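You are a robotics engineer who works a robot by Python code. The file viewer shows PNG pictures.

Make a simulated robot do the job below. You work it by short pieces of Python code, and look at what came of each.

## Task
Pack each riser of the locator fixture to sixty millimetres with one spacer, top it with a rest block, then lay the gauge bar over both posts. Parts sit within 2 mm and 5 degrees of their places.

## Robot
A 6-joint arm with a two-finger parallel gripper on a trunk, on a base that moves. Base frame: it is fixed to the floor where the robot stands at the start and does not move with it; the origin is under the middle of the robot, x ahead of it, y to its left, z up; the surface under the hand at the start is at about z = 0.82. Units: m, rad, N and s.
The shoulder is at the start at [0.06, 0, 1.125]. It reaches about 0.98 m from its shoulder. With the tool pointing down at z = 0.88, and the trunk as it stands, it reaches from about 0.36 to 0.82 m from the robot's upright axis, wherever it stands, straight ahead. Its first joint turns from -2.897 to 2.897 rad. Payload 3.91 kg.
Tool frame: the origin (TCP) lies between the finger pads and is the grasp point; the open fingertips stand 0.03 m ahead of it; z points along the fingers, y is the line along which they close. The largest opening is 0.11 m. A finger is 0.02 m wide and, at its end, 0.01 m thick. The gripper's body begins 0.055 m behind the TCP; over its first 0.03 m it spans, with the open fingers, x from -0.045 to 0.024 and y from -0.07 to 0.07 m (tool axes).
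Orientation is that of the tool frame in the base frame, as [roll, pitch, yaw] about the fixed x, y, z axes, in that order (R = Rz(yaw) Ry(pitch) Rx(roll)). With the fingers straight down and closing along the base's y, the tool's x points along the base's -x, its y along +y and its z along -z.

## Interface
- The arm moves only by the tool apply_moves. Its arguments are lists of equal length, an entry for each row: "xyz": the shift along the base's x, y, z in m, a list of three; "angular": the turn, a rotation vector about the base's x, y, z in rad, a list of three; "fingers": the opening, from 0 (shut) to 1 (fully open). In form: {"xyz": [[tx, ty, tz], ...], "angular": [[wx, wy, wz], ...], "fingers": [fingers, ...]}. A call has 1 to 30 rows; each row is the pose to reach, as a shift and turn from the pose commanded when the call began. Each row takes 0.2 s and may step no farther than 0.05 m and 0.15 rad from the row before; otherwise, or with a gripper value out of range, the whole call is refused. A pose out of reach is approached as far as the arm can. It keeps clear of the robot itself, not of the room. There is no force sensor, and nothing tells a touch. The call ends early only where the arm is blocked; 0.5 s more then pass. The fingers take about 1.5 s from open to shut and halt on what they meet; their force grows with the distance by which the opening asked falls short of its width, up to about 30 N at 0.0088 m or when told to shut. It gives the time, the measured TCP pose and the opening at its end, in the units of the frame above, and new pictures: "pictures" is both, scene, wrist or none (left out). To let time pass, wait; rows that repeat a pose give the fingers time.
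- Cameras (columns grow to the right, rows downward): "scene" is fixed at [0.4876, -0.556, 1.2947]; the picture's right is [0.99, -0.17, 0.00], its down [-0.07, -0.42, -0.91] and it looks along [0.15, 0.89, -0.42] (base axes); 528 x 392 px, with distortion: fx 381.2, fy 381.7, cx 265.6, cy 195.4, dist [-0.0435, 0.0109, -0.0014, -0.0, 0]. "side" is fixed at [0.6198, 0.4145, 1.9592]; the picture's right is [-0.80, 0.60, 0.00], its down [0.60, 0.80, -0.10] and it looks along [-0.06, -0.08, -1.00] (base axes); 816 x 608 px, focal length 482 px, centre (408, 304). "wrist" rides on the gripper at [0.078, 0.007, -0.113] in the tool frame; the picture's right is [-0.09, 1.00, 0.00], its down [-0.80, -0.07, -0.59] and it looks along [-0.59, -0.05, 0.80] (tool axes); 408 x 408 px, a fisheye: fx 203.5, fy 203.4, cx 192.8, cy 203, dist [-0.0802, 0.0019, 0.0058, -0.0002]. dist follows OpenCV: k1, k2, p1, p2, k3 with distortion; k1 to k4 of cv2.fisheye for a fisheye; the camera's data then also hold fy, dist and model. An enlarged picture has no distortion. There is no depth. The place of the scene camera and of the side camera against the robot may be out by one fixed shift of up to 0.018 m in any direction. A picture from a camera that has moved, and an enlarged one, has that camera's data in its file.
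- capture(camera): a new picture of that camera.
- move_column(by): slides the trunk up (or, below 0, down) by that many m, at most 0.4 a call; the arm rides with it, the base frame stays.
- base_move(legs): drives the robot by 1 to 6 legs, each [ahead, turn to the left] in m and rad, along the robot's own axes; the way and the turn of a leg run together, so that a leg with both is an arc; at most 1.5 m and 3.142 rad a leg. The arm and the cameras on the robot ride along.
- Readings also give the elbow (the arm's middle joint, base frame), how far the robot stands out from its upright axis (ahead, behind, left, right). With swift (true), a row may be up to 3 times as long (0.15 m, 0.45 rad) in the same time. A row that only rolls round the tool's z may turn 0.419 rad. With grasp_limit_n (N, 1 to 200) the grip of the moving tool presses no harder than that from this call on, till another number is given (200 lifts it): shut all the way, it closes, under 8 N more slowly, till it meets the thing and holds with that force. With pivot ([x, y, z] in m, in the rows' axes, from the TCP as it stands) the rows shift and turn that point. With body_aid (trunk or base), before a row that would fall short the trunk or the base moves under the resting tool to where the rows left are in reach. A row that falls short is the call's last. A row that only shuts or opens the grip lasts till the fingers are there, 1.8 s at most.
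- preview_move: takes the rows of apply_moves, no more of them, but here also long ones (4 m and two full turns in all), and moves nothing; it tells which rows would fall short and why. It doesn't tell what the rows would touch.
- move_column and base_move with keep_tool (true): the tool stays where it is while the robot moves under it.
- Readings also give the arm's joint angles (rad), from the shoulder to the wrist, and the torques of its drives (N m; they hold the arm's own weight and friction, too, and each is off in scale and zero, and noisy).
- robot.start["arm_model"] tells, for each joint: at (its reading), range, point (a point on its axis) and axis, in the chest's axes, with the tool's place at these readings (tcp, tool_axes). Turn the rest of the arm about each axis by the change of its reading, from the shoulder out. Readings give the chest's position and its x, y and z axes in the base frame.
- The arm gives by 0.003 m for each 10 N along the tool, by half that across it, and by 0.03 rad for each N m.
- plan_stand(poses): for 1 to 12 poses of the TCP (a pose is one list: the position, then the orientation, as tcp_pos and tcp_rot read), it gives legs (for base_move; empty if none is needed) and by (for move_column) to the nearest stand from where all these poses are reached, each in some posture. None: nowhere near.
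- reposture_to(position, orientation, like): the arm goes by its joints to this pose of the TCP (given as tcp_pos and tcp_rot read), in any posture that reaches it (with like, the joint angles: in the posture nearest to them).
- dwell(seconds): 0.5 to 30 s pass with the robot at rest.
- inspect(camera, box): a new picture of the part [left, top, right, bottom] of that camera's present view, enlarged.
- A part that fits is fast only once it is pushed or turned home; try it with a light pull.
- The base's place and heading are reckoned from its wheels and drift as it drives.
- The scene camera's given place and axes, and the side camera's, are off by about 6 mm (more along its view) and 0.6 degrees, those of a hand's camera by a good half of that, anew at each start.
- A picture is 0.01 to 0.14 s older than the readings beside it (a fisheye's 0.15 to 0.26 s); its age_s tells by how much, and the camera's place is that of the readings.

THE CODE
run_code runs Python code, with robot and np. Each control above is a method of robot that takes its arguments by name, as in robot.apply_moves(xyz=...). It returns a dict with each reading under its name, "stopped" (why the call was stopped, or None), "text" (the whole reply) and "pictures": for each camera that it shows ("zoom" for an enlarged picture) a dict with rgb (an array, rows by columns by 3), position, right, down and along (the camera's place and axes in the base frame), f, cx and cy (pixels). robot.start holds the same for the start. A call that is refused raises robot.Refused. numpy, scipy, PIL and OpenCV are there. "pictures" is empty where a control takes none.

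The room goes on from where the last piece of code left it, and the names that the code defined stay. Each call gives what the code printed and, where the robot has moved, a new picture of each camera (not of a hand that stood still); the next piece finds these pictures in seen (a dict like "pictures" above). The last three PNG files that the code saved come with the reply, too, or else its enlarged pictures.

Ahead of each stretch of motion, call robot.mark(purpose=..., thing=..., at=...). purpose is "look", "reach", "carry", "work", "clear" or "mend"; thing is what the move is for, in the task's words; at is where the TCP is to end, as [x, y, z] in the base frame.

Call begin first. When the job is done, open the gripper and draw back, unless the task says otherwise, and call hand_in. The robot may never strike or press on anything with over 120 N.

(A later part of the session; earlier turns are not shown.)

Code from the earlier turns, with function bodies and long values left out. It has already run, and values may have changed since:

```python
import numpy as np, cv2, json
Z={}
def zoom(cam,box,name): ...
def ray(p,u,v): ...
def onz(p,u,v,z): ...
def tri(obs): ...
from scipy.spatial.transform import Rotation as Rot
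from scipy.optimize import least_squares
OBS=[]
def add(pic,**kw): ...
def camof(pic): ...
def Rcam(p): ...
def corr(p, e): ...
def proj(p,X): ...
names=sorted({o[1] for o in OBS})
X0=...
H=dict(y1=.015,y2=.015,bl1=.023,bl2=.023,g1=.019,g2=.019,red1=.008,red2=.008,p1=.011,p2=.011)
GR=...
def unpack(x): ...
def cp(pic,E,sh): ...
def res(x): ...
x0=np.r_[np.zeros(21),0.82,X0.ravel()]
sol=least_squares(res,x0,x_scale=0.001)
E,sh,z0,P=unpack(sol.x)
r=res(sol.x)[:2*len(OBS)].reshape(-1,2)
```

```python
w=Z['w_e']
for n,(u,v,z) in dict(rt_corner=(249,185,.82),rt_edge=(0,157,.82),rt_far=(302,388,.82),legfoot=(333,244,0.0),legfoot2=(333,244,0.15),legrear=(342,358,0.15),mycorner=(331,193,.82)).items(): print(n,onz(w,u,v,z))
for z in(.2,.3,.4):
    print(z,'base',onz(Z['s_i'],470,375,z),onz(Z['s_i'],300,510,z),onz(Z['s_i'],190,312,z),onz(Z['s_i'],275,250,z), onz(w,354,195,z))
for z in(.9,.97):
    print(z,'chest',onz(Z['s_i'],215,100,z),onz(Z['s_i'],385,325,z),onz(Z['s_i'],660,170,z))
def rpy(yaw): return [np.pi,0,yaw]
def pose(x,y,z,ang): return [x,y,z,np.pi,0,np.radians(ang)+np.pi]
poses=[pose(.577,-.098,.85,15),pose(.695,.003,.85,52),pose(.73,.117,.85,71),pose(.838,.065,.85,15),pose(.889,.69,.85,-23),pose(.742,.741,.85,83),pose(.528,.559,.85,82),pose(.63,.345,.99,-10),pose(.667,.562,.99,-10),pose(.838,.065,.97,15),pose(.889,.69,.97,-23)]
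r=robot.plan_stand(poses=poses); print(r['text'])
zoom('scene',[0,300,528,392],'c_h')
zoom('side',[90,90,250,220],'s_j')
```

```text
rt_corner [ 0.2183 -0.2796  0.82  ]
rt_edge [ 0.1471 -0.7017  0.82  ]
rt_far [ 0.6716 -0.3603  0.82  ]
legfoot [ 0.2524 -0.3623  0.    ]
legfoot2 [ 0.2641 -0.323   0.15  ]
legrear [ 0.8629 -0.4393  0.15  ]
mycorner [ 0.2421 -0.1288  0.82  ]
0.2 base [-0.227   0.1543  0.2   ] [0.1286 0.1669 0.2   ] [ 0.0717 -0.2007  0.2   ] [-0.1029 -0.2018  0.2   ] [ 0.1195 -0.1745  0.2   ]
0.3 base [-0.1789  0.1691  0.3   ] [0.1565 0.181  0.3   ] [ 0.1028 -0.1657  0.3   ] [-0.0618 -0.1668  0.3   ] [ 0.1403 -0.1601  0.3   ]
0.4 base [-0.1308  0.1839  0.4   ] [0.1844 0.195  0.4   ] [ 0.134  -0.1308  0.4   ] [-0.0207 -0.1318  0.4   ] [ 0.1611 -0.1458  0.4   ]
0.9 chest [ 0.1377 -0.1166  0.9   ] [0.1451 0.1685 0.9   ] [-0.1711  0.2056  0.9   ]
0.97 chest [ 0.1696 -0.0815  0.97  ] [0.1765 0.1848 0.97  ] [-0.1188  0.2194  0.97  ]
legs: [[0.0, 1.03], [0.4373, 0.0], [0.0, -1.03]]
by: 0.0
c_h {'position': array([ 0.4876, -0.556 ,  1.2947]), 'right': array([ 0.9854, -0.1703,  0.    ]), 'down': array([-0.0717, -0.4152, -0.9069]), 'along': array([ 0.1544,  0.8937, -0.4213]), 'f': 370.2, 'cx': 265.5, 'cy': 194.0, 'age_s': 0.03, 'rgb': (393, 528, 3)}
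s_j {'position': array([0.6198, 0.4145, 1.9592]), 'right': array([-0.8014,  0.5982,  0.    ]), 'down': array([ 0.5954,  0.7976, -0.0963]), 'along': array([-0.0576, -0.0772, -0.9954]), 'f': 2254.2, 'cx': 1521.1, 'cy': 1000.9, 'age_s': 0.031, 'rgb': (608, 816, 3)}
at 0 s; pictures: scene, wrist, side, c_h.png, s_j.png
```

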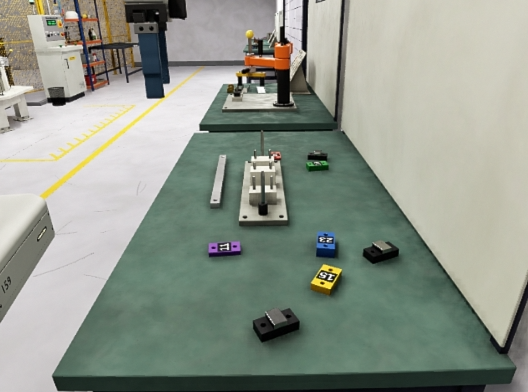

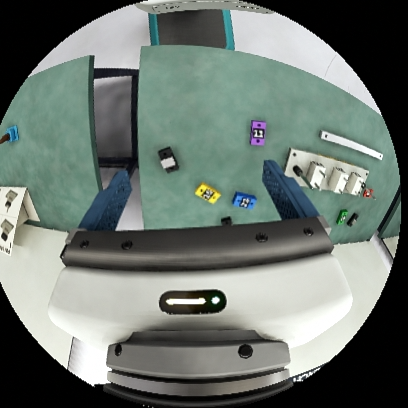

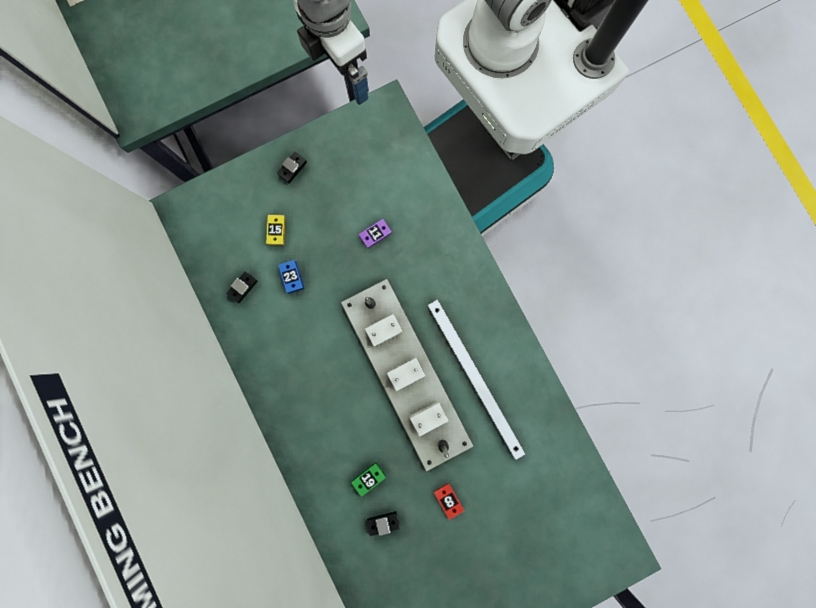

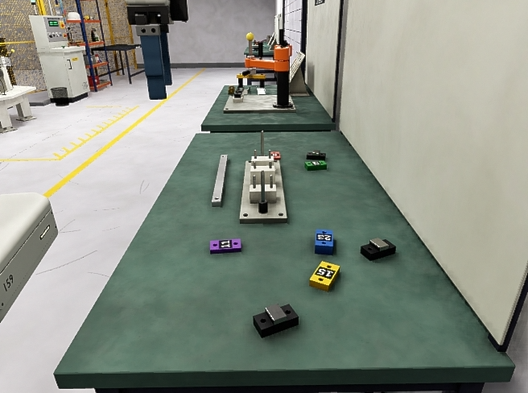

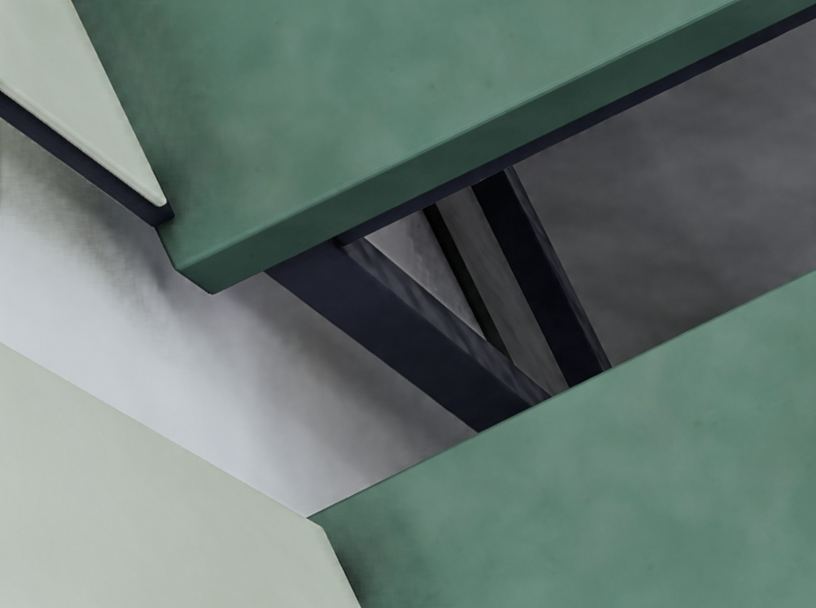

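```python
zoom('wrist',[88,55,142,109],'w_g')
zoom('scene',[0,180,110,330],'c_i')
zoom('side',[425,20,565,170],'s_k')
```

```text
w_g {'position': array([ 0.3565, -0.0112,  1.338 ]), 'right': array([ 0.0885,  0.9961, -0.0008]), 'down': array([ 0.801 , -0.0706,  0.5945]), 'along': array([ 0.5921, -0.0532, -0.8041]), 'f': 647.0, 'cx': 560.0, 'cy': 747.3, 'age_s': 0.22, 'rgb': (408, 408, 3)}
c_i {'position': array([ 0.4876, -0.556 ,  1.2947]), 'right': array([ 0.9854, -0.1703,  0.    ]), 'down': array([-0.0717, -0.4152, -0.9069]), 'along': array([ 0.1544,  0.8937, -0.4213]), 'f': 974.8, 'cx': 703.5, 'cy': 39.3, 'age_s': 0.03, 'rgb': (393, 528, 3)}
s_k {'position': array([0.6198, 0.4145, 1.9592]), 'right': array([-0.8014,  0.5982,  0.    ]), 'down': array([ 0.5954,  0.7976, -0.0963]), 'along': array([-0.0576, -0.0772, -0.9954]), 'f': 1953.6, 'cx': 55.4, 'cy': 1151.1, 'age_s': 0.031, 'rgb': (608, 816, 3)}
at 0 s; pictures: w_g.png, c_i.png, s_k.png
```

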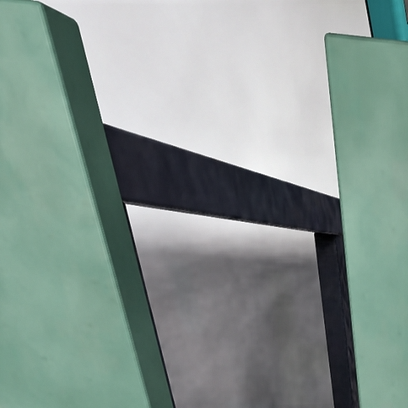

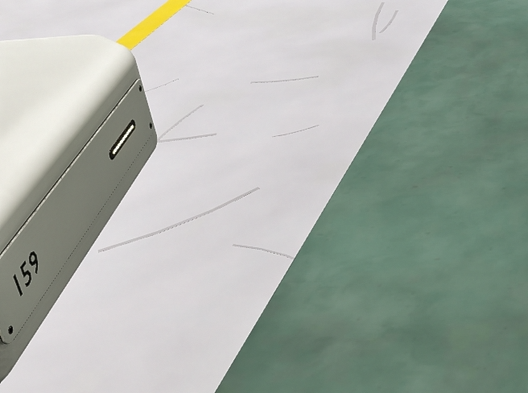

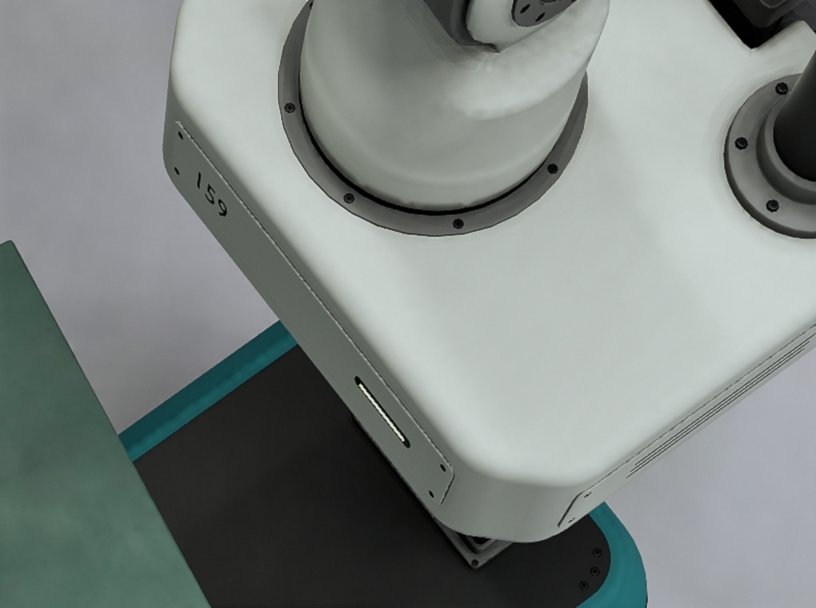

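```python
c=cp('c_i',E,sh); k=cp('s_k',E,sh)
print('screw TL',tri([(c,140.5,88.5),(k,443.5,467.5)]))
print('screw BL',tri([(c,151,126),(k,431.5,494)]))
print('screw BR',tri([(c,10.5,330),(k,177,171)]))
Xs=tri([(c,151,126),(k,431.5,494)])[0]
for u,v in[(157,142),(100,228),(0,382)]:
    o,d=ray(c,u,v); print('bottom edge',o+d*(Xs[0]-o[0])/d[0])
g=cp('w_g',E,sh)
for z in (0.1,.15,.2): print(z,onz(g,315,233,z),onz(g,340,233,z),onz(g,340,199,z))
print(onz(g,40,2,.82),onz(g,327,35,.82))
AM=robot.start['arm_model']
def fk(q):
    T=np.eye(4)
    for i in range(7):
        a=np.array(AM['axis'][i]); 
        if np.linalg.norm(a)<.5: continue
        R=Rot.from_rotvec(a/np.linalg.norm(a)*(q[i]-AM['at'][i])).as_matrix(); p=np.array(AM['point'][i])
        M=np.eye(4);M[:3,:3]=R;M[:3,3]=p-R@p; T=T@M
    M=np.eye(4);M[:3,:3]=np.array(AM['tool_axes']).T;M[:3,3]=AM['tcp']
    return T@M
def Rtool(ang):  # tool pointing down; -x(tool) has heading ang (deg)
    return Rot.from_euler('xyz',[np.pi,0,np.radians(ang)+np.pi]).as_matrix()
def ik(p,R,q0=None):
    idx=[0,1,3,4,5,6]; q0=np.array(AM['at'] if q0 is None else q0,float)
    def f(x):
        q=q0.copy();q[idx]=x;T=fk(q); return np.r_[T[:3,3]-p,0.3*Rot.from_matrix(T[:3,:3]@R.T).as_rotvec()]
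    lo=[AM['range'][i][0] for i in idx];hi=[AM['range'][i][1] for i in idx]
    s=least_squares(f,q0[idx],bounds=(lo,hi)); q=q0.copy();q[idx]=s.x
    return q,np.linalg.norm(s.fun)
for r_ in(.3,.34,.38,.42,.7,.76,.79,.81,.82,.83):
    print(r_,[ik(np.array([r_,0,z-1.1256]),Rtool(0)) for z in(.85,1.0)])
for x in (.78,.80,.81,.82,.83):
    r=robot.preview_move(xyz=[[x-.4345,0.0194,.85-1.2253]],angular=[[0,0,0]],fingers=[1]); print(x,r['text'])
```

```text
screw TL (array([0.1715, 0.1661, 0.9403]), [np.float64(0.0005061482612760653), np.float64(0.0005061482612760792)])
screw BL (array([0.1715, 0.1661, 0.9074]), [np.float64(0.00041657087413024595), np.float64(0.0004165708741303447)])
screw BR (array([ 0.171 , -0.0678,  0.9078]), [np.float64(0.000285262953923938), np.float64(0.0002852629539237926)])
bottom edge [0.1715 0.1695 0.891 ]
bottom edge [0.1715 0.0524 0.892 ]
bottom edge [ 0.1715 -0.0914  0.8918]
0.1 [ 0.2802 -0.3774  0.1   ] [ 0.2835 -0.34    0.1   ] [ 0.2453 -0.3287  0.1   ]
0.15 [ 0.2833 -0.3626  0.15  ] [ 0.2864 -0.3267  0.15  ] [ 0.2498 -0.3159  0.15  ]
0.2 [ 0.2863 -0.3478  0.2   ] [ 0.2894 -0.3134  0.2   ] [ 0.2543 -0.3031  0.2   ]
[ 0.2159 -0.2822  0.82  ] [ 0.2415 -0.1313  0.82  ]
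0.3 [(array([-0.0006,  0.6605,  0.    ,  2.5656,  0.0338, -0.019 , -0.033 ]), np.float64(0.03532989913861204)), (array([-0.0001,  0.0837,  0.    ,  2.5656,  0.0001,  0.5525,  0.0001]), np.float64(0.03352107973373525))]
0.34 [(array([-0.0001,  0.6332,  0.    ,  2.5656, -0.0004, -0.0513,  0.0006]), np.float64(0.003157801562582683)), (array([-0.0001,  0.1113,  0.    ,  2.5656, -0.    ,  0.4672,  0.0002]), np.float64(0.0013500999027135838))]
0.38 [(array([-0.0001,  0.6421,  0.    ,  2.466 ,  0.001 ,  0.0336, -0.0008]), np.float64(1.7937340358786648e-11)), (array([-0.0001,  0.1839,  0.    ,  2.4605, -0.    ,  0.4973,  0.0002]), np.float64(1.4285524901461901e-11))]
0.42 [(array([-0.0001,  0.6645,  0.    ,  2.3523,  0.0002,  0.125 , -0.0001]), np.float64(3.497134750971341e-09)), (array([-0.0001,  0.2559,  0.    ,  2.3472, -0.    ,  0.5386,  0.0001]), np.float64(4.633376076628318e-08))]
0.7 [(array([ 0.    ,  1.0246,  0.    ,  1.3721, -0.    ,  0.745 ,  0.0001]), np.float64(2.7508865085080464e-08)), (array([ 0.    ,  0.7934,  0.    ,  1.3675, -0.0001,  0.9807,  0.0001]), np.float64(5.45868096703447e-11))]
0.76 [(array([ 0.    ,  1.166 ,  0.    ,  1.0544, -0.    ,  0.9213,  0.0001]), np.float64(4.355398499711394e-09)), (array([ 0.    ,  0.9552,  0.    ,  1.0488, -0.0001,  1.1377,  0.0001]), np.float64(4.4175124933215e-12))]
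0.79 [(array([ 0.    ,  1.2623,  0.    ,  0.8441, -0.0001,  1.0353,  0.0001]), np.float64(1.49543749141647e-10)), (array([ 0.    ,  1.0609,  0.    ,  0.837 , -0.0001,  1.2437,  0.0001]), np.float64(9.502866930684304e-14))]
0.81 [(array([ 0.    ,  1.3502,  0.    ,  0.6553, -0.0001,  1.1362,  0.0001]), np.float64(4.019112705665326e-11)), (array([ 0.    ,  1.1555,  0.    ,  0.6457, -0.0001,  1.3405,  0.0001]), np.float64(3.049869929636013e-08))]
0.82 [(array([ 0.    ,  1.4123,  0.    ,  0.5233, -0.0001,  1.2061,  0.0001]), np.float64(1.1096616472756366e-11)), (array([ 0.    ,  1.222 ,  0.    ,  0.5099, -0.0001,  1.4097,  0.0001]), np.float64(1.9320451521539393e-08))]
0.83 [(array([ 0.    ,  1.5393,  0.    ,  0.2566, -0.0001,  1.3458,  0.0001]), np.float64(7.188746322299924e-09)), (array([ 0.    ,  1.3741,  0.    ,  0.1962, -0.0001,  1.5707,  0.0001]), np.float64(0.00038229804127963926))]
0.78 every row is in reach
0.8 every row is in reach
0.81 every row is in reach
0.82 every row is in reach
0.83 every row is in reach
at 0 s; pictures: scene, wrist, side
```

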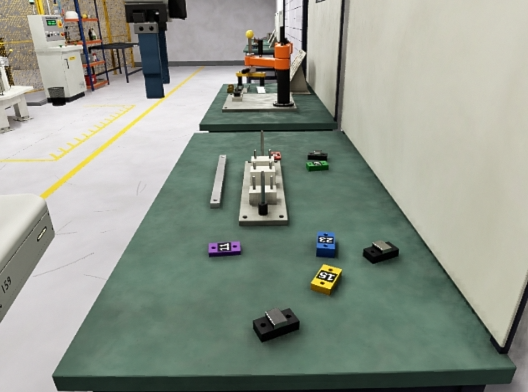

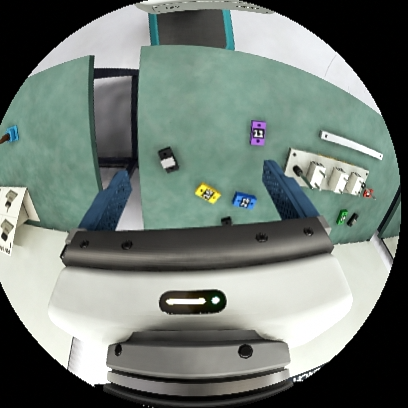

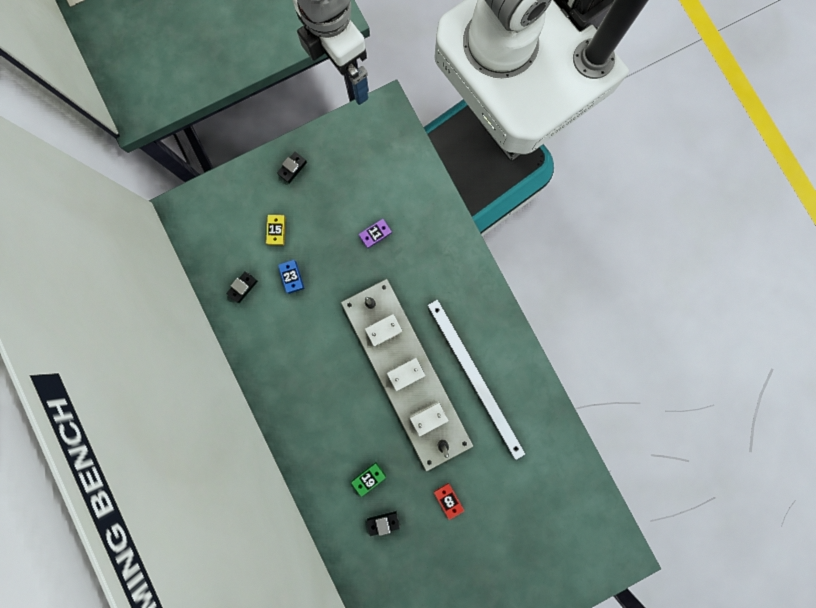

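```python
def sim(legs,p=(0.0011,-0.0014,-0.001)):
    x,y,h=p; path=[]
    for a,t in legs:
        for i in range(100):
            x+=a/100*np.cos(h+t/200); y+=a/100*np.sin(h+t/200); h+=t/100; path.append((x,y,h))
    return np.array(path)
nn=np.array([np.cos(np.radians(-9.45)),np.sin(np.radians(-9.45))]); tt=np.array([-nn[1],nn[0]])
goal=0.075*nn+0.46*tt; hg=np.radians(-9.45)
def mk(x): return [[-0.13,0.2],[0.0,x[0]-0.2],[x[1],0.0],[0.2,hg-x[0]]]
s_=least_squares(lambda x: sim(mk(x))[-1,:2]-goal,[1.3,.4]); legs=np.round(mk(s_.x),4).tolist()
pa=sim(legs); print(legs,pa[-1],goal)
legpts=[np.array([0.2415,-0.131])+a*nn+b*tt for a in(.035,.08) for b in(.035,.08)]
cl=[]
for x,y,h in pa:
    R=np.array([[np.cos(h),np.sin(h)],[-np.sin(h),np.cos(h)]])
    cl.append(min(np.linalg.norm(np.maximum(np.abs(R@(L-[x,y]))-[.26,.263],0)) for L in legpts))
print(np.round(cl[::20],3))
if min(cl)>0.015:
    robot.mark(purpose='reach',thing='spacer 23',at=[0.73,0.115,0.857])
    r=robot.base_move(legs=legs); print(r['text'])
```

```text
[[-0.13, 0.2], [0.0, 1.0505], [0.3804, 0.0], [0.2, -1.4154]] [ 0.1495  0.4414 -0.1659] [0.1495 0.4414]
[0.022 0.044 0.065 0.086 0.106 0.123 0.078 0.053 0.077 0.121 0.147 0.147
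 0.147 0.147 0.147 0.153 0.22  0.262 0.273 0.253]
time_s: 10.6
tcp_pos: [0.5695, 0.3901, 1.2237]
tcp_rot: [-3.138, -0.004, 2.975]
finger_gap: 0.1099
joint angles: [0.052, -0.051, 0.0, 1.986, -0.003, 1.21, -0.052]
joint torques: [0.18, -9.55, -1.13, -8.95, -0.09, -0.05, 0.08]
elbow: [0.2173, 0.4703, 1.5288]
trunk travel left (down, up): [-0.55, 0.06]
robot x, y, heading: [0.1444, 0.4812, -0.164]
stands out: [0.481, 0.26, 0.263, 0.263]
chest position: [0.142, 0.4822, 1.1253]
chest axes: [[0.9861, -0.1662, -0.0004], [0.1662, 0.9861, -0.0003], [0.0004, 0.0002, 1.0]]
at 11 s; pictures: scene, wrist, side
```

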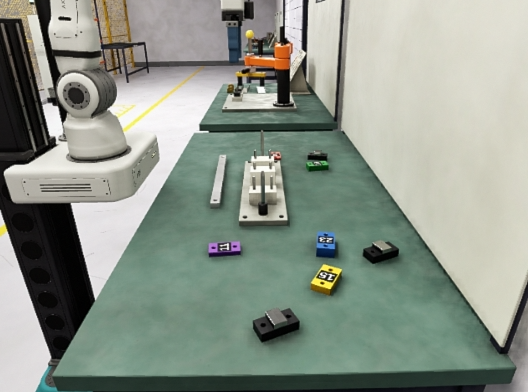

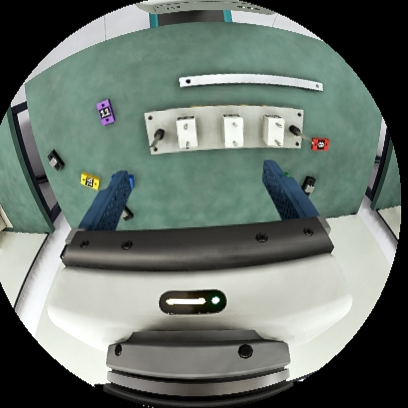

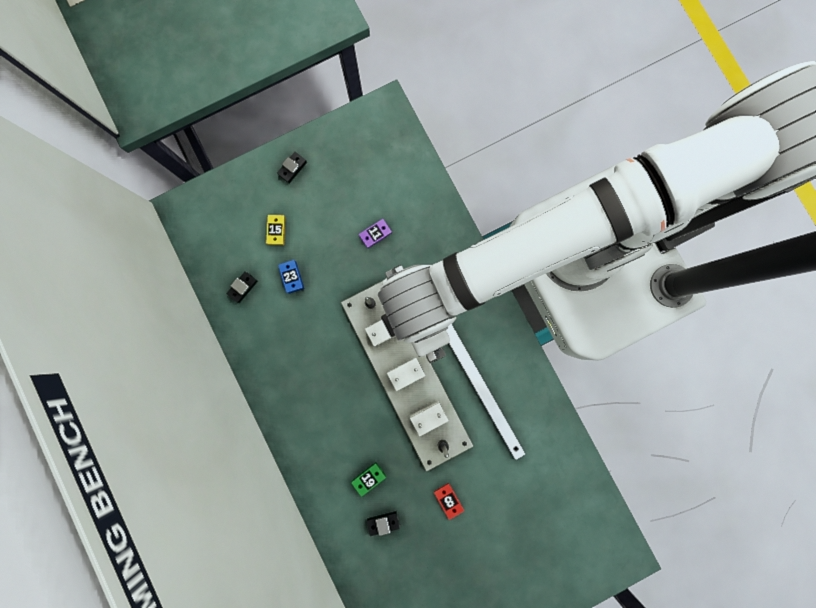

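```python
R1=r
zoom('wrist',[140,95,208,163],'v1a')
zoom('wrist',[215,95,283,163],'v1b')
zoom('wrist',[272,105,332,165],'v1c')
```

```text
v1a {'position': array([0.4927, 0.4104, 1.3381]), 'right': array([ 0.2508,  0.968 , -0.003 ]), 'down': array([ 0.7809, -0.2005,  0.5916]), 'along': array([ 0.572 , -0.1508, -0.8063]), 'f': 958.7, 'cx': 309.8, 'cy': 600.0, 'age_s': 0.206, 'rgb': (408, 408, 3)}
v1b {'position': array([0.4927, 0.4104, 1.3381]), 'right': array([ 0.2508,  0.968 , -0.003 ]), 'down': array([ 0.7809, -0.2005,  0.5916]), 'along': array([ 0.572 , -0.1508, -0.8063]), 'f': 862.3, 'cx': -86.9, 'cy': 581.2, 'age_s': 0.206, 'rgb': (408, 408, 3)}
v1c {'position': array([0.4927, 0.4104, 1.3381]), 'right': array([ 0.2508,  0.968 , -0.003 ]), 'down': array([ 0.7809, -0.2005,  0.5916]), 'along': array([ 0.572 , -0.1508, -0.8063]), 'f': 696.6, 'cx': -294.8, 'cy': 521.9, 'age_s': 0.206, 'rgb': (408, 408, 3)}
at 11 s; pictures: v1a.png, v1b.png, v1c.png
```

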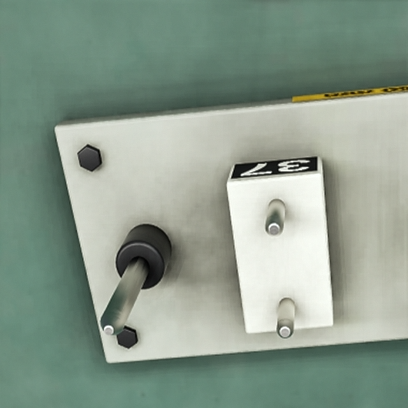

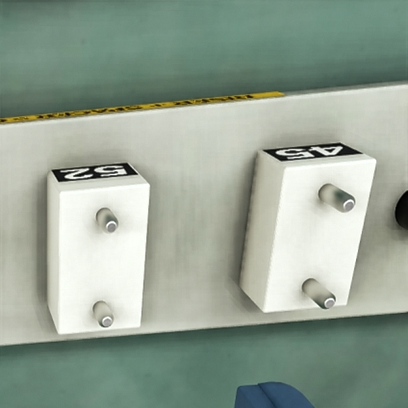

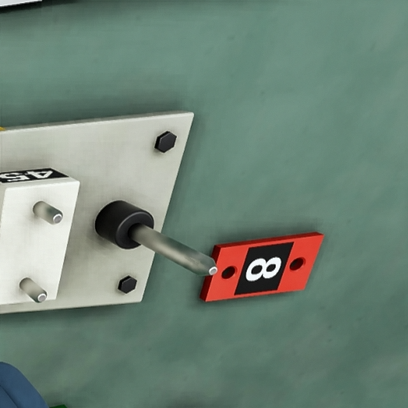

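```python
zoom('wrist',[75,160,135,220],'v1d')
zoom('wrist',[85,90,130,135],'v1e')
zoom('wrist',[255,150,320,215],'v1f')
```

```text
v1d {'position': array([0.4927, 0.4104, 1.3381]), 'right': array([ 0.2508,  0.968 , -0.003 ]), 'down': array([ 0.7809, -0.2005,  0.5916]), 'along': array([ 0.572 , -0.1508, -0.8063]), 'f': 1019.8, 'cx': 707.8, 'cy': 282.7, 'age_s': 0.206, 'rgb': (408, 408, 3)}
v1e {'position': array([0.4927, 0.4104, 1.3381]), 'right': array([ 0.2508,  0.968 , -0.003 ]), 'down': array([ 0.7809, -0.2005,  0.5916]), 'along': array([ 0.572 , -0.1508, -0.8063]), 'f': 1044.3, 'cx': 757.4, 'cy': 790.6, 'age_s': 0.206, 'rgb': (408, 408, 3)}
v1f {'position': array([0.4927, 0.4104, 1.3381]), 'right': array([ 0.2508,  0.968 , -0.003 ]), 'down': array([ 0.7809, -0.2005,  0.5916]), 'along': array([ 0.572 , -0.1508, -0.8063]), 'f': 876.0, 'cx': -279.0, 'cy': 316.0, 'age_s': 0.206, 'rgb': (408, 408, 3)}
at 11 s; pictures: v1d.png, v1e.png, v1f.png
```

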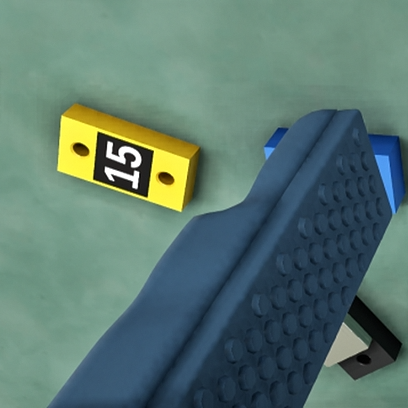

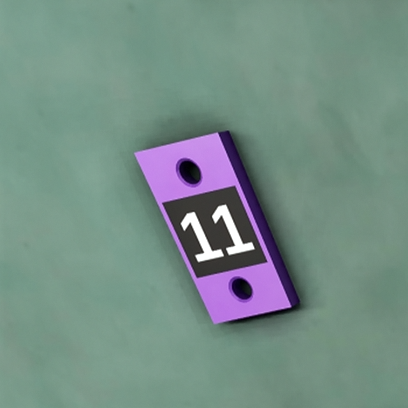

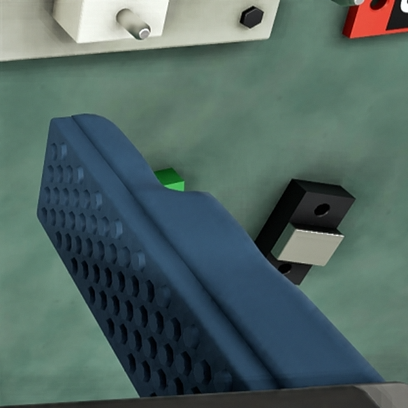

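```python
add('v1a',B2=(89.5,158),B1=(126.5,338),P1=(108,330),a_n=(274.5,229),a_f=(285,332))
add('v1b',b_n=(111.5,226.5),b_f=(107,321.5),c_n=(348.5,205),c_f=(329,303))
add('v1c',B4=(167,142),B3=(128,285),P2=(213,271),red1=(228.5,273),red2=(297.5,264))
add('v1d',y1=(80,149.5),y2=(165.5,178.5),r2b=(363.5,360))
add('v1e',p1=(188.5,172),p2=(239.5,288.5))
add('v1f',r3a=(321.5,210))
W0=np.array(robot.start['pictures']['wrist']['position'])
def grp(pic): return tuple(np.round(Z[pic]['position'],4))
DIST=[('y1','y2',.046),('bl1','bl2',.046),('g1','g2',.046),('red1','red2',.046),('p1','p2',.046),('r1a','r1b',.046),('r2a','r2b',.046),('r3a','r3b',.046),('a_n','a_f',.046),('b_n','b_f',.046),('c_n','c_f',.046),('P1','P2',.36),('bar1','bar2',.36)]
TOBS=[]  # (pic, point in tool frame, u, v, sigma px)
Rt0=Rot.from_euler('xyz',[np.pi,0,np.pi]).as_matrix()
Rm=Rt0.T@Rcam(robot.start['pictures']['wrist'])
print('mount',Rm.T, Rt0.T@(W0-np.array(robot.start['tcp_pos'])))
Rt1=Rot.from_euler('xyz',R1['tcp_rot']).as_matrix()
print('mount',(Rt1.T@Rcam(Z['v1a'])).T, Rt1.T@(Z['v1a']['position']-np.array(R1['tcp_pos'])))
def se2(q,d):
    R=Rot.from_rotvec([0,0,d[2]]).as_matrix(); q=dict(q); c=np.array([0.14,0.48,0])
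    q['position']=R@(q['position']-c)+c+[d[0],d[1],0]
    for k in('right','down','along'): q[k]=R@q[k]
    return q
class BA:
    def __init__(s,prev=None,usedist=True):
        s.names=sorted({o[1] for o in OBS}); s.usedist=usedist
        s.groups=sorted({grp(o[0]) for o in OBS if camof(o[0])=='wrist'})
        X=[]
        for nm in s.names:
            if prev is not None and nm in prev.P: X.append(prev.P[nm])
            elif nm in P: X.append(P[nm])
            else: X.append(tri([(Z[p],u,v) for p,n,u,v in OBS if n==nm])[0])
        x0=np.r_[np.zeros(24) if prev is None else prev.x[:24],0.82,np.zeros(6*len(s.groups)),np.ravel(X)]
        s.pics=sorted({o[0] for o in OBS})
        s.by={pic:([o[1] for o in OBS if o[0]==pic],np.array([o[2:] for o in OBS if o[0]==pic],float)) for pic in s.pics}
        s.sol=least_squares(s.res,x0,x_scale=0.001,method='lm'); s.x=s.sol.x; s.set(s.x)
        J=s.sol.jac; s.cov=np.linalg.inv(J.T@J); s.sd=np.sqrt(np.diag(s.cov))
    def set(s,x):
        s.E=dict(side=x[0:6],scene=x[6:12],wrist=x[12:18]); s.sh=x[18:21]; s.d=x[21:24]; s.z0=x[24]
        n=25+6*len(s.groups); s.G=dict(zip(s.groups,x[25:n].reshape(-1,6))); s.P=dict(zip(s.names,x[n:].reshape(-1,3))); s.n=n
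    def cam(s,pic,noise=True):
        c=camof(pic); e=s.E[c].copy()
        if c=='wrist' and noise and grp(pic) in s.G: e=e+s.G[grp(pic)]
        q=corr(Z[pic],e)
        if c!='wrist': q['position']=q['position']+s.sh
        if c!='wrist' or np.allclose(Z[pic]['position'],W0,atol=1e-3): q=se2(q,s.d)
        return q
    def res(s,x):
        s.set(x); r=[]; Pp=s.P
        for pic in s.pics:
            ns,uv=s.by[pic]; r+=list((proj(s.cam(pic),[Pp[n] for n in ns])-uv).ravel()/0.8)
        for c in('side','scene'): r+=list(s.E[c][:3]/0.007)+list(s.E[c][3:]/[.004,.004,.008])
        r+=list(s.E['wrist'][:3]/0.004)+list(s.E['wrist'][3:]/[.002,.002,.004])+list(s.sh/0.009)+list(s.d/0.03)
        for g in s.G.values(): r+=list(g[:3]/0.0015)+list(g[3:]/0.0004)
        for n,h in H.items(): r.append((Pp[n][2]-s.z0-h)/0.0002)
        for g in GR:
            for n in g[1:]: r.append((Pp[n][2]-Pp[g[0]][2])/0.0002)
        if s.usedist:
            for a,b,L in DIST: r.append((np.linalg.norm(Pp[a]-Pp[b])-L)/0.0002)
        for pic,X,u,v,sg in TOBS: r+=list((proj(s.toolcam(pic),X)[0]-[u,v])/sg)
        return np.array(r)
    def toolcam(s,pic):
        q=dict(Z[pic]); q['position']=PM; q['right'],q['down'],q['along']=Rm.T
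        return corr(q,s.E['wrist'])
    def pair(s,a,b):
        d=s.P[b]-s.P[a]; return (s.P[a]+s.P[b])/2,np.degrees(np.arctan2(d[1],d[0])),np.linalg.norm(d)
    def report(s,allp=True):
        print('cost',s.sol.cost,'wrist',s.E['wrist'],'sd',s.sd[12:18],'drift',s.d,'z0',round(s.z0,4),round(s.sd[24],4))
        for g,v in s.G.items(): print('  ',np.array(g),v)
        for pic in s.pics:
            ns,uv=s.by[pic]; e=proj(s.cam(pic),[s.P[n] for n in ns])-uv
            for n,ee in zip(ns,e):
                if np.linalg.norm(ee)>1.8: print('  resid',pic,n,ee.round(1))
        if allp:
            for a,b,L in DIST:
                c,an,l=s.pair(a,b); i=s.n+3*s.names.index(a); print(a,c,round(an,2),round(l,4),s.sd[i:i+3])
PM=Rt0.T@(W0-np.array(robot.start['tcp_pos']))
B=BA(usedist=False); B.report()
B=BA(B); B.report()
for pic,sg in(('v1f',1),('v1d',-1)): print(proj(B.toolcam(pic),[[.01,sg*.055,.03],[-.01,sg*.055,.03]]))
```

```text
mount [[-0.0884  0.9961  0.0008]
 [-0.801  -0.0706 -0.5945]
 [-0.5921 -0.0532  0.8041]] [ 0.078   0.0082 -0.1127]
mount [[-0.0869  0.9962 -0.0009]
 [-0.801  -0.0704 -0.5945]
 [-0.5923 -0.0509  0.8041]] [ 0.0796  0.0069 -0.1141]
cost 16.22149388071738 wrist [ 0.0007 -0.0018 -0.0024  0.0001  0.0005 -0.0014] sd [0.0017 0.002  0.0024 0.002  0.002  0.0037] drift [-0.0098  0.0147 -0.0006] z0 0.8247 0.0045
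   [ 0.3565 -0.0112  1.338 ] [-0.0001  0.0004  0.0001  0.      0.     -0.    ]
   [0.4927 0.4104 1.3381] [ 0.0002 -0.0006 -0.0005 -0.     -0.      0.    ]
y1 [0.6852 0.0176 0.8397] 51.8 0.0455 [0.0032 0.0035 0.0045]
bl1 [0.7199 0.1307 0.8477] 70.97 0.0459 [0.0032 0.003  0.0045]
g1 [0.8462 0.6064 0.8437] 0.76 0.0457 [0.0036 0.0028 0.0045]
red1 [0.7321 0.7531 0.8327] 82.97 0.0458 [0.0033 0.0033 0.0045]
p1 [0.5025 0.1632 0.8358] -3.37 0.0455 [0.0029 0.0027 0.0045]
r1a [ 0.567  -0.0834  0.8428] 14.96 0.0458 [0.0032 0.0039 0.0045]
r2a [0.8264 0.0814 0.8429] 14.56 0.046 [0.0035 0.0032 0.0046]
r3a [0.8776 0.7028 0.8428] -22.75 0.0457 [0.0038 0.0033 0.0045]
a_n [0.6215 0.3605 0.9131] -9.61 0.0459 [0.0028 0.0022 0.0042]
b_n [0.6392 0.4681 0.9132] -9.7 0.0455 [0.0029 0.0022 0.0042]
c_n [0.657  0.5756 0.9132] -9.57 0.0455 [0.003  0.0025 0.0042]
P1 [0.6394 0.4682 0.9558] 80.54 0.3574 [0.0029 0.0023 0.004 ]
bar1 [0.5193 0.5725 0.8404] 82.56 0.3575 [0.0028 0.0022 0.0045]
cost 18.300043097002323 wrist [ 0.0009 -0.0016 -0.0023  0.0001  0.0005 -0.0016] sd [0.0017 0.002  0.0024 0.002  0.002  0.0037] drift [-0.0107  0.012  -0.0006] z0 0.8213 0.0033
   [ 0.3565 -0.0112  1.338 ] [-0.      0.0003  0.0001  0.      0.      0.    ]
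   [0.4927 0.4104 1.3381] [ 0.0002 -0.0006 -0.0004 -0.      0.     -0.    ]
y1 [0.6863 0.015  0.8363] 51.81 0.0459 [0.0031 0.0023 0.0033]
bl1 [0.7213 0.129  0.8443] 70.98 0.0461 [0.003  0.0023 0.0033]
g1 [0.8484 0.608  0.8404] 0.75 0.046 [0.0029 0.0024 0.0033]
red1 [0.7336 0.7557 0.8293] 82.99 0.046 [0.003  0.0024 0.0033]
p1 [0.5023 0.1616 0.8324] -3.37 0.0459 [0.0029 0.0022 0.0033]
r1a [ 0.5672 -0.0866  0.8394] 14.94 0.046 [0.0032 0.0023 0.0033]
r2a [0.8284 0.0793 0.8395] 14.57 0.0461 [0.003  0.0025 0.0033]
r3a [0.8801 0.705  0.8394] -22.76 0.046 [0.003  0.0025 0.0033]
a_n [0.6222 0.3603 0.9103] -9.65 0.0461 [0.0028 0.0022 0.0033]
b_n [0.64   0.4686 0.9104] -9.69 0.0459 [0.0028 0.0022 0.0033]
c_n [0.6579 0.5769 0.9104] -9.55 0.0459 [0.0029 0.0022 0.0033]
P1 [0.6402 0.4687 0.9533] 80.54 0.36 [0.0028 0.0022 0.0032]
bar1 [0.5192 0.5738 0.8371] 82.56 0.36 [0.0028 0.0022 0.0033]
[[ 22.4927 123.431 ]
 [ 10.2448 221.8617]]
[[347.3347 114.8818]
 [382.523  221.5746]]
at 11 s; pictures: none, as the robot has not moved
```

```python
r=robot.capture(camera='wrist'); print(r['text']); p=r['pictures']['wrist']; print({a:b for a,b in p.items() if a!='rgb'})
print(seen['wrist']['position'] if 'wrist' in seen else None)
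zoom('wrist',[103,165,139,201],'fL')
zoom('wrist',[256,155,292,191],'fR')
zoom('wrist',[60,160,330,290],'fB')
```

```text
taken
{'position': array([0.4927, 0.4104, 1.3381]), 'right': array([ 0.2508,  0.968 , -0.003 ]), 'down': array([ 0.7809, -0.2005,  0.5916]), 'along': array([ 0.572 , -0.1508, -0.8063]), 'f': 203.5, 'cx': 192.8, 'cy': 203.0, 'fy': 203.4, 'dist': array([-0.0802,  0.0019,  0.0058, -0.0002]), 'model': 'fisheye', 'age_s': 0.206}
[0.4927 0.4104 1.3381]
fL {'position': array([0.4927, 0.4104, 1.3381]), 'right': array([ 0.2508,  0.968 , -0.003 ]), 'down': array([ 0.7809, -0.2005,  0.5916]), 'along': array([ 0.572 , -0.1508, -0.8063]), 'f': 1522.0, 'cx': 783.2, 'cy': 369.1, 'age_s': 0.206, 'rgb': (408, 408, 3)}
fR {'position': array([0.4927, 0.4104, 1.3381]), 'right': array([ 0.2508,  0.968 , -0.003 ]), 'down': array([ 0.7809, -0.2005,  0.5916]), 'along': array([ 0.572 , -0.1508, -0.8063]), 'f': 1522.0, 'cx': -467.9, 'cy': 456.3, 'age_s': 0.206, 'rgb': (408, 408, 3)}
fB {'position': array([0.4927, 0.4104, 1.3381]), 'right': array([ 0.2508,  0.968 , -0.003 ]), 'down': array([ 0.7809, -0.2005,  0.5916]), 'along': array([ 0.572 , -0.1508, -0.8063]), 'f': 220.4, 'cx': 198.5, 'cy': 167.4, 'age_s': 0.206, 'rgb': (408, 408, 3)}
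at 11 s; pictures: fL.png, fR.png, fB.png
```

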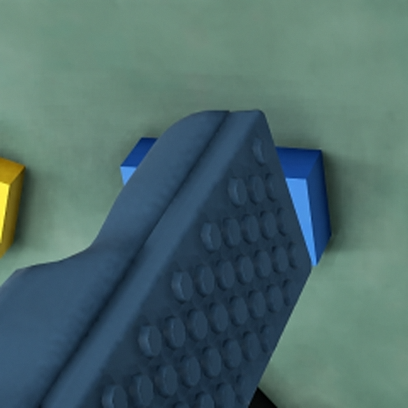

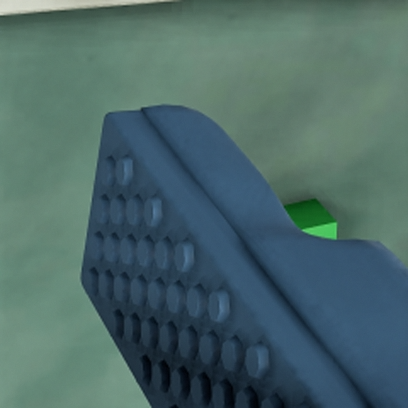

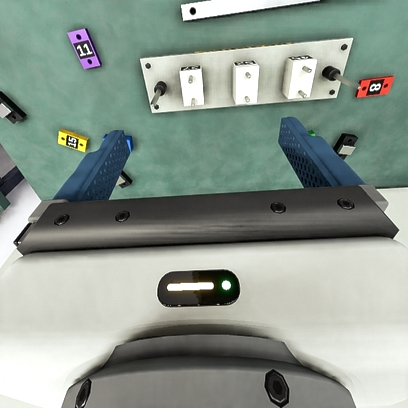

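```python
PM=np.array([0.0783,0.0074,-0.113])
TOBS[:]=[('fL',[.0095,-.056,.03],261,110,6),('fL',[-.0095,-.056,.03],312,268,6),('fR',[.0095,.056,.03],106,112,6),('fR',[-.0095,.056,.03],80,277,6)]
B=BA(B); B.report()
for pic,X,u,v,sg in TOBS: print(proj(B.toolcam(pic),X)[0]-[u,v])
def toolpose(p):
    R=Rcam(p)@Rm.T; return np.array(p['position'])-R@PM,R
def angof(R): return np.degrees(np.arctan2(-R[1,0],-R[0,0]))
tp,tR=toolpose(Z['v1a']); print(tp,angof(tR),tR[:,2])
CMD=dict(p=(tp+np.array(R1['tcp_pos']))/2,R=Rtool(angof(tR)),g=1.0)
LOG=[]
def plan(wps,rad=0.04,vmax=0.042,wmax=0.135,vend=0.006,acc=0.014,slow=None):
    """wps: list of (pos,R,grip); corners rounded; returns rows"""
    Ps=[CMD['p']]+[np.array(w[0],float) for w in wps]
    Vs=[np.zeros(3)]+[Rot.from_matrix(w[1]@CMD['R'].T).as_rotvec() for w in wps]
    Gs=[CMD['g']]+[w[2] for w in wps]
    Q=np.array([np.r_[p,v,g] for p,v,g in zip(Ps,Vs,Gs)])
    rads=[rad]*len(Q) if np.isscalar(rad) else [0]+list(rad)+[0]
    pts=[Q[0]]
    def line(a,b): 
        for t in np.linspace(0,1,60)[1:]: pts.append(a+(b-a)*t)
    cur=Q[0]
    for i in range(1,len(Q)-1):
        l0=np.linalg.norm(Q[i,:3]-Q[i-1,:3]); l1=np.linalg.norm(Q[i+1,:3]-Q[i,:3])
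        f0=min(rads[i]/max(l0,1e-6),0.5 if i>1 else 0.8); f1=min(rads[i]/max(l1,1e-6),0.5 if i<len(Q)-2 else 0.8)
        a=Q[i]+(Q[i-1]-Q[i])*f0; b=Q[i]+(Q[i+1]-Q[i])*f1
        line(cur,a)
        for t in np.linspace(0,1,40)[1:]: pts.append((1-t)**2*a+2*t*(1-t)*Q[i]+t*t*b)
        cur=b
    line(cur,Q[-1]); pts=np.array(pts)
    ds=np.maximum(np.linalg.norm(np.diff(pts[:,:3],axis=0),axis=1),np.linalg.norm(np.diff(pts[:,3:6],axis=0),axis=1)*vmax/wmax)+1e-9
    S_=np.r_[0,np.cumsum(ds)]; sm=(S_[1:]+S_[:-1])/2
    v=np.minimum(vmax,np.minimum(np.sqrt(vend**2+2*acc*sm),np.sqrt(vend**2+2*acc*(S_[-1]-sm))))
    if slow is not None: v=np.minimum(v,np.sqrt(slow[1]**2+2*acc*np.maximum(S_[-1]-sm-slow[0],0)))
    T=np.r_[0,np.cumsum(ds/v)]; n=int(np.ceil(T[-1])); ts=np.linspace(0,T[-1],n+1)[1:]
    return np.array([np.interp(ts,T,pts[:,k]) for k in range(7)]).T
def send(rows,preview=False,**kw):
    a=dict(xyz=(rows[:,:3]-CMD['p']).tolist(),angular=rows[:,3:6].tolist(),fingers=np.clip(rows[:,6],0,1).tolist())
    if preview: return robot.preview_move(**a)['text']
    r=robot.apply_moves(**a,**kw)
    CMD['p']=rows[-1,:3].copy(); CMD['R']=Rot.from_rotvec(rows[-1,3:6]).as_matrix()@CMD['R']; CMD['g']=float(rows[-1,6])
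    Rr=Rot.from_euler('xyz',r['tcp_rot']).as_matrix()
    LOG.append((dict(CMD),r))
    print('rows',len(rows),'stopped',r['stopped'],'t',r['time_s'],'cmd',CMD['p'],'err',np.array(r['tcp_pos'])-CMD['p'],'rot err',Rot.from_matrix(Rr@CMD['R'].T).as_rotvec(),'gap',r['finger_gap'],'trunk',r['trunk travel left (down, up)'],'\n  tq',r['joint torques'],'q',r['joint angles'])
    if r['stopped']: print(r['text'])
    return r
def camerr():
    p=robot.capture(camera='wrist')['pictures']['wrist']; tp,tR=toolpose(p)
    print('cam-derived err',tp-CMD['p'],Rot.from_matrix(tR@CMD['R'].T).as_rotvec()); return p
c,an,_=B.pair('bl1','bl2')
rows=plan([([c[0],c[1],0.97],Rtool(an),0.62),([c[0],c[1],0.915],Rtool(an),0.62)],rad=0.05)
print(len(rows),send(rows,preview=True))
robot.mark(purpose='reach',thing='spacer 23',at=[c[0],c[1],0.859])
r=send(rows); p=camerr()
print(proj(corr(p,B.E['wrist']),[B.P['bl1'],B.P['bl2'],B.P['y1'],B.P['y2'],B.P['r2a']]))
```

```text
cost 19.526592518157813 wrist [ 0.0008 -0.002  -0.0021 -0.0022  0.0013  0.0008] sd [0.0017 0.0019 0.0022 0.0004 0.0004 0.0009] drift [-0.0114  0.0117 -0.0007] z0 0.82 0.001
   [ 0.3565 -0.0112  1.338 ] [-0.      0.0005  0.0001  0.      0.     -0.    ]
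   [0.4927 0.4104 1.3381] [ 0.0002 -0.0005 -0.0004 -0.      0.     -0.    ]
y1 [0.6876 0.0121 0.835 ] 51.79 0.0459 [0.0015 0.001  0.001 ]
bl1 [0.7227 0.126  0.843 ] 70.96 0.0461 [0.0013 0.001  0.001 ]
g1 [0.85  0.605 0.839] 0.73 0.046 [0.0012 0.0012 0.001 ]
red1 [0.7352 0.7527 0.828 ] 82.96 0.046 [0.0014 0.0011 0.001 ]
p1 [0.5037 0.1588 0.831 ] -3.39 0.0459 [0.0011 0.0009 0.001 ]
r1a [ 0.5685 -0.0895  0.8381] 14.92 0.046 [0.0017 0.0011 0.001 ]
r2a [0.8298 0.0763 0.8381] 14.53 0.0461 [0.0014 0.0012 0.001 ]
r3a [0.8817 0.702  0.8381] -22.78 0.046 [0.0014 0.0013 0.001 ]
a_n [0.6236 0.3574 0.9089] -9.67 0.0461 [0.0009 0.0007 0.001 ]
b_n [0.6415 0.4657 0.909 ] -9.71 0.0459 [0.0009 0.0008 0.001 ]
c_n [0.6594 0.574  0.909 ] -9.57 0.0459 [0.001  0.0008 0.001 ]
P1 [0.6417 0.4658 0.9519] 80.51 0.36 [0.0009 0.0007 0.001 ]
bar1 [0.5208 0.5709 0.8357] 82.53 0.36 [0.0009 0.0009 0.0011]
[0.2881 2.1922]
[-1.1597 -2.1766]
[-1.8149  0.136 ]
[0.4379 0.5723]
[0.5683 0.3901 1.2248] -9.453606813610834 [-0.0041 -0.0012 -1.    ]
14 every row is in reach
rows 14 stopped None t 13.9 cmd [0.7227 0.126  0.915 ] err [-0.0009 -0.0029  0.0004] rot err [-0.0015 -0.0043  0.0002] gap 0.068 trunk [-0.55, 0.06] 
  tq [0.1, -29.13, -0.99, -7.2, -0.05, -0.17, 0.06] q [0.422, 0.883, 0.0, 1.454, 0.002, 0.799, -1.829]
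cam-derived err [-0.0006 -0.0025  0.001 ] [-0.0025 -0.0041  0.0013]
[[194.083  134.4607]
 [197.7956 176.2374]
 [186.8434  24.4297]
 [174.5488  62.8914]
 [102.5477 144.4848]]
at 14 s; pictures: scene, wrist, side
```

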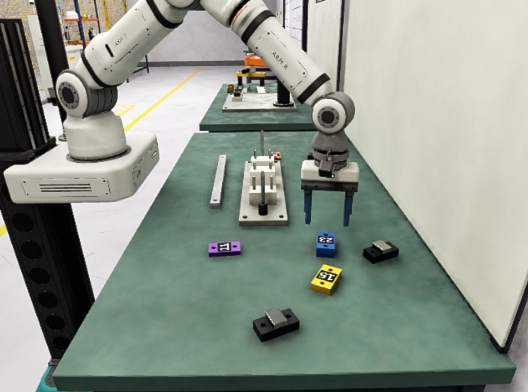

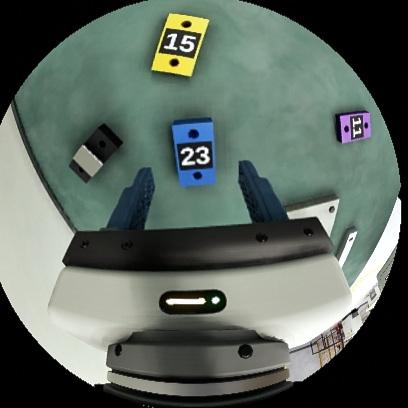

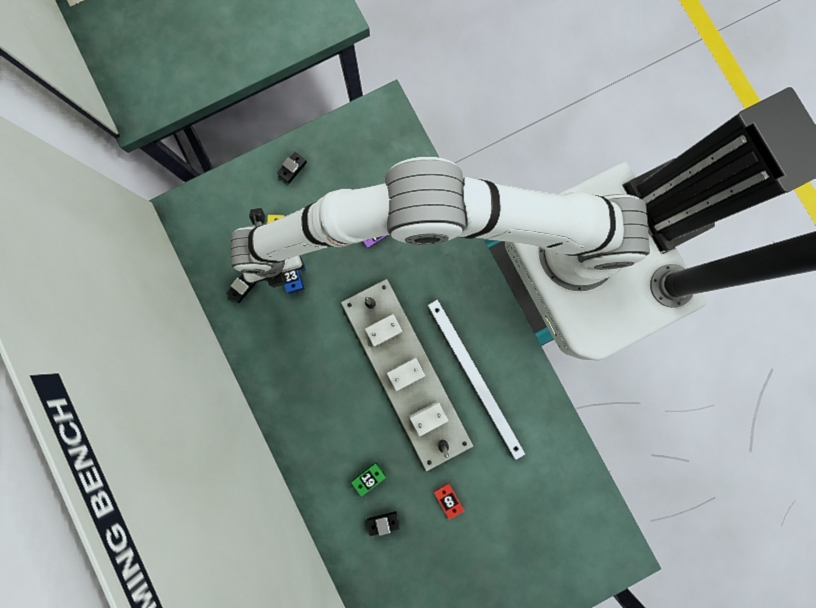

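```python
zoom('wrist',[160,118,230,188],'v2a')
zoom('wrist',[150,12,215,77],'v2b')
zoom('wrist',[330,105,376,151],'v2c')
```

```text
v2a {'position': array([0.6891, 0.0522, 1.029 ]), 'right': array([-0.9132,  0.4075, -0.0056]), 'down': array([0.3247, 0.736 , 0.594 ]), 'along': array([ 0.2461,  0.5407, -0.8044]), 'f': 1060.7, 'cx': 191.0, 'cy': 486.0, 'age_s': 0.194, 'rgb': (408, 408, 3)}
v2b {'position': array([0.6891, 0.0522, 1.029 ]), 'right': array([-0.9132,  0.4075, -0.0056]), 'down': array([0.3247, 0.736 , 0.594 ]), 'along': array([ 0.2461,  0.5407, -0.8044]), 'f': 438.6, 'cx': 244.7, 'cy': 735.0, 'age_s': 0.194, 'rgb': (408, 408, 3)}
v2c {'position': array([0.6891, 0.0522, 1.029 ]), 'right': array([-0.9132,  0.4075, -0.0056]), 'down': array([0.3247, 0.736 , 0.594 ]), 'along': array([ 0.2461,  0.5407, -0.8044]), 'f': 438.0, 'cx': -385.0, 'cy': 489.0, 'age_s': 0.194, 'rgb': (408, 408, 3)}
at 14 s; pictures: v2a.png, v2b.png, v2c.png
```

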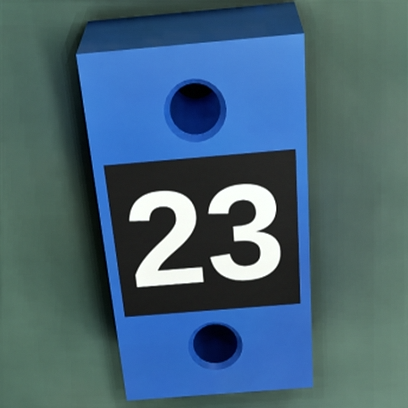

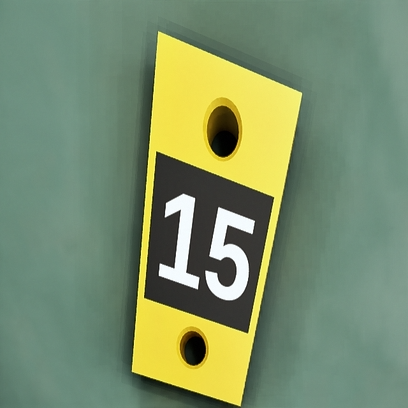

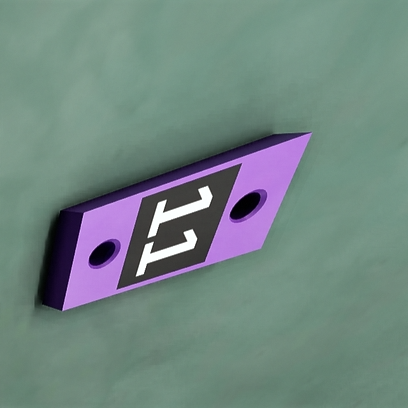

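```python
zoom('wrist',[65,120,130,185],'v2d')
zoom('wrist',[305,190,345,230],'v2e')
zoom('scene',[293,195,359,261],'v2s')
for pic in('v2a','v2b','v2c','v2d','v2e'):
    q=B.cam(pic); print(pic,{n:proj(q,B.P[n])[0].round(1) for n in B.names if np.all(np.abs(proj(q,B.P[n])[0]-204)<204)})
```

```text
v2d {'position': array([0.6891, 0.0522, 1.029 ]), 'right': array([-0.9132,  0.4075, -0.0056]), 'down': array([0.3247, 0.736 , 0.594 ]), 'along': array([ 0.2461,  0.5407, -0.8044]), 'f': 788.6, 'cx': 662.1, 'cy': 455.4, 'age_s': 0.194, 'rgb': (408, 408, 3)}
v2e {'position': array([0.6891, 0.0522, 1.029 ]), 'right': array([-0.9132,  0.4075, -0.0056]), 'down': array([0.3247, 0.736 , 0.594 ]), 'along': array([ 0.2461,  0.5407, -0.8044]), 'f': 1085.2, 'cx': -689.6, 'cy': 152.9, 'age_s': 0.194, 'rgb': (408, 408, 3)}
v2s {'position': array([ 0.4876, -0.556 ,  1.2947]), 'right': array([ 0.9854, -0.1703,  0.    ]), 'down': array([-0.0717, -0.4152, -0.9069]), 'along': array([ 0.1544,  0.8937, -0.4213]), 'f': 2259.2, 'cx': -95.3, 'cy': 2.4, 'age_s': 0.037, 'rgb': (393, 528, 3)}
v2a {'bl1': array([198. , 110.7]), 'bl2': array([217.2, 345.4])}
v2b {'y1': array([224.7, 134.8]), 'y2': array([194.6, 350.4])}
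v2c {'p1': array([246.4, 206.5]), 'p2': array([103.3, 254.6])}
v2d {'r2a': array([264.5, 197.5]), 'r2b': array([161.6, 305.1])}
v2e {'B2': array([247.4, 201.7])}
at 14 s; pictures: v2d.png, v2e.png, v2s.png
```

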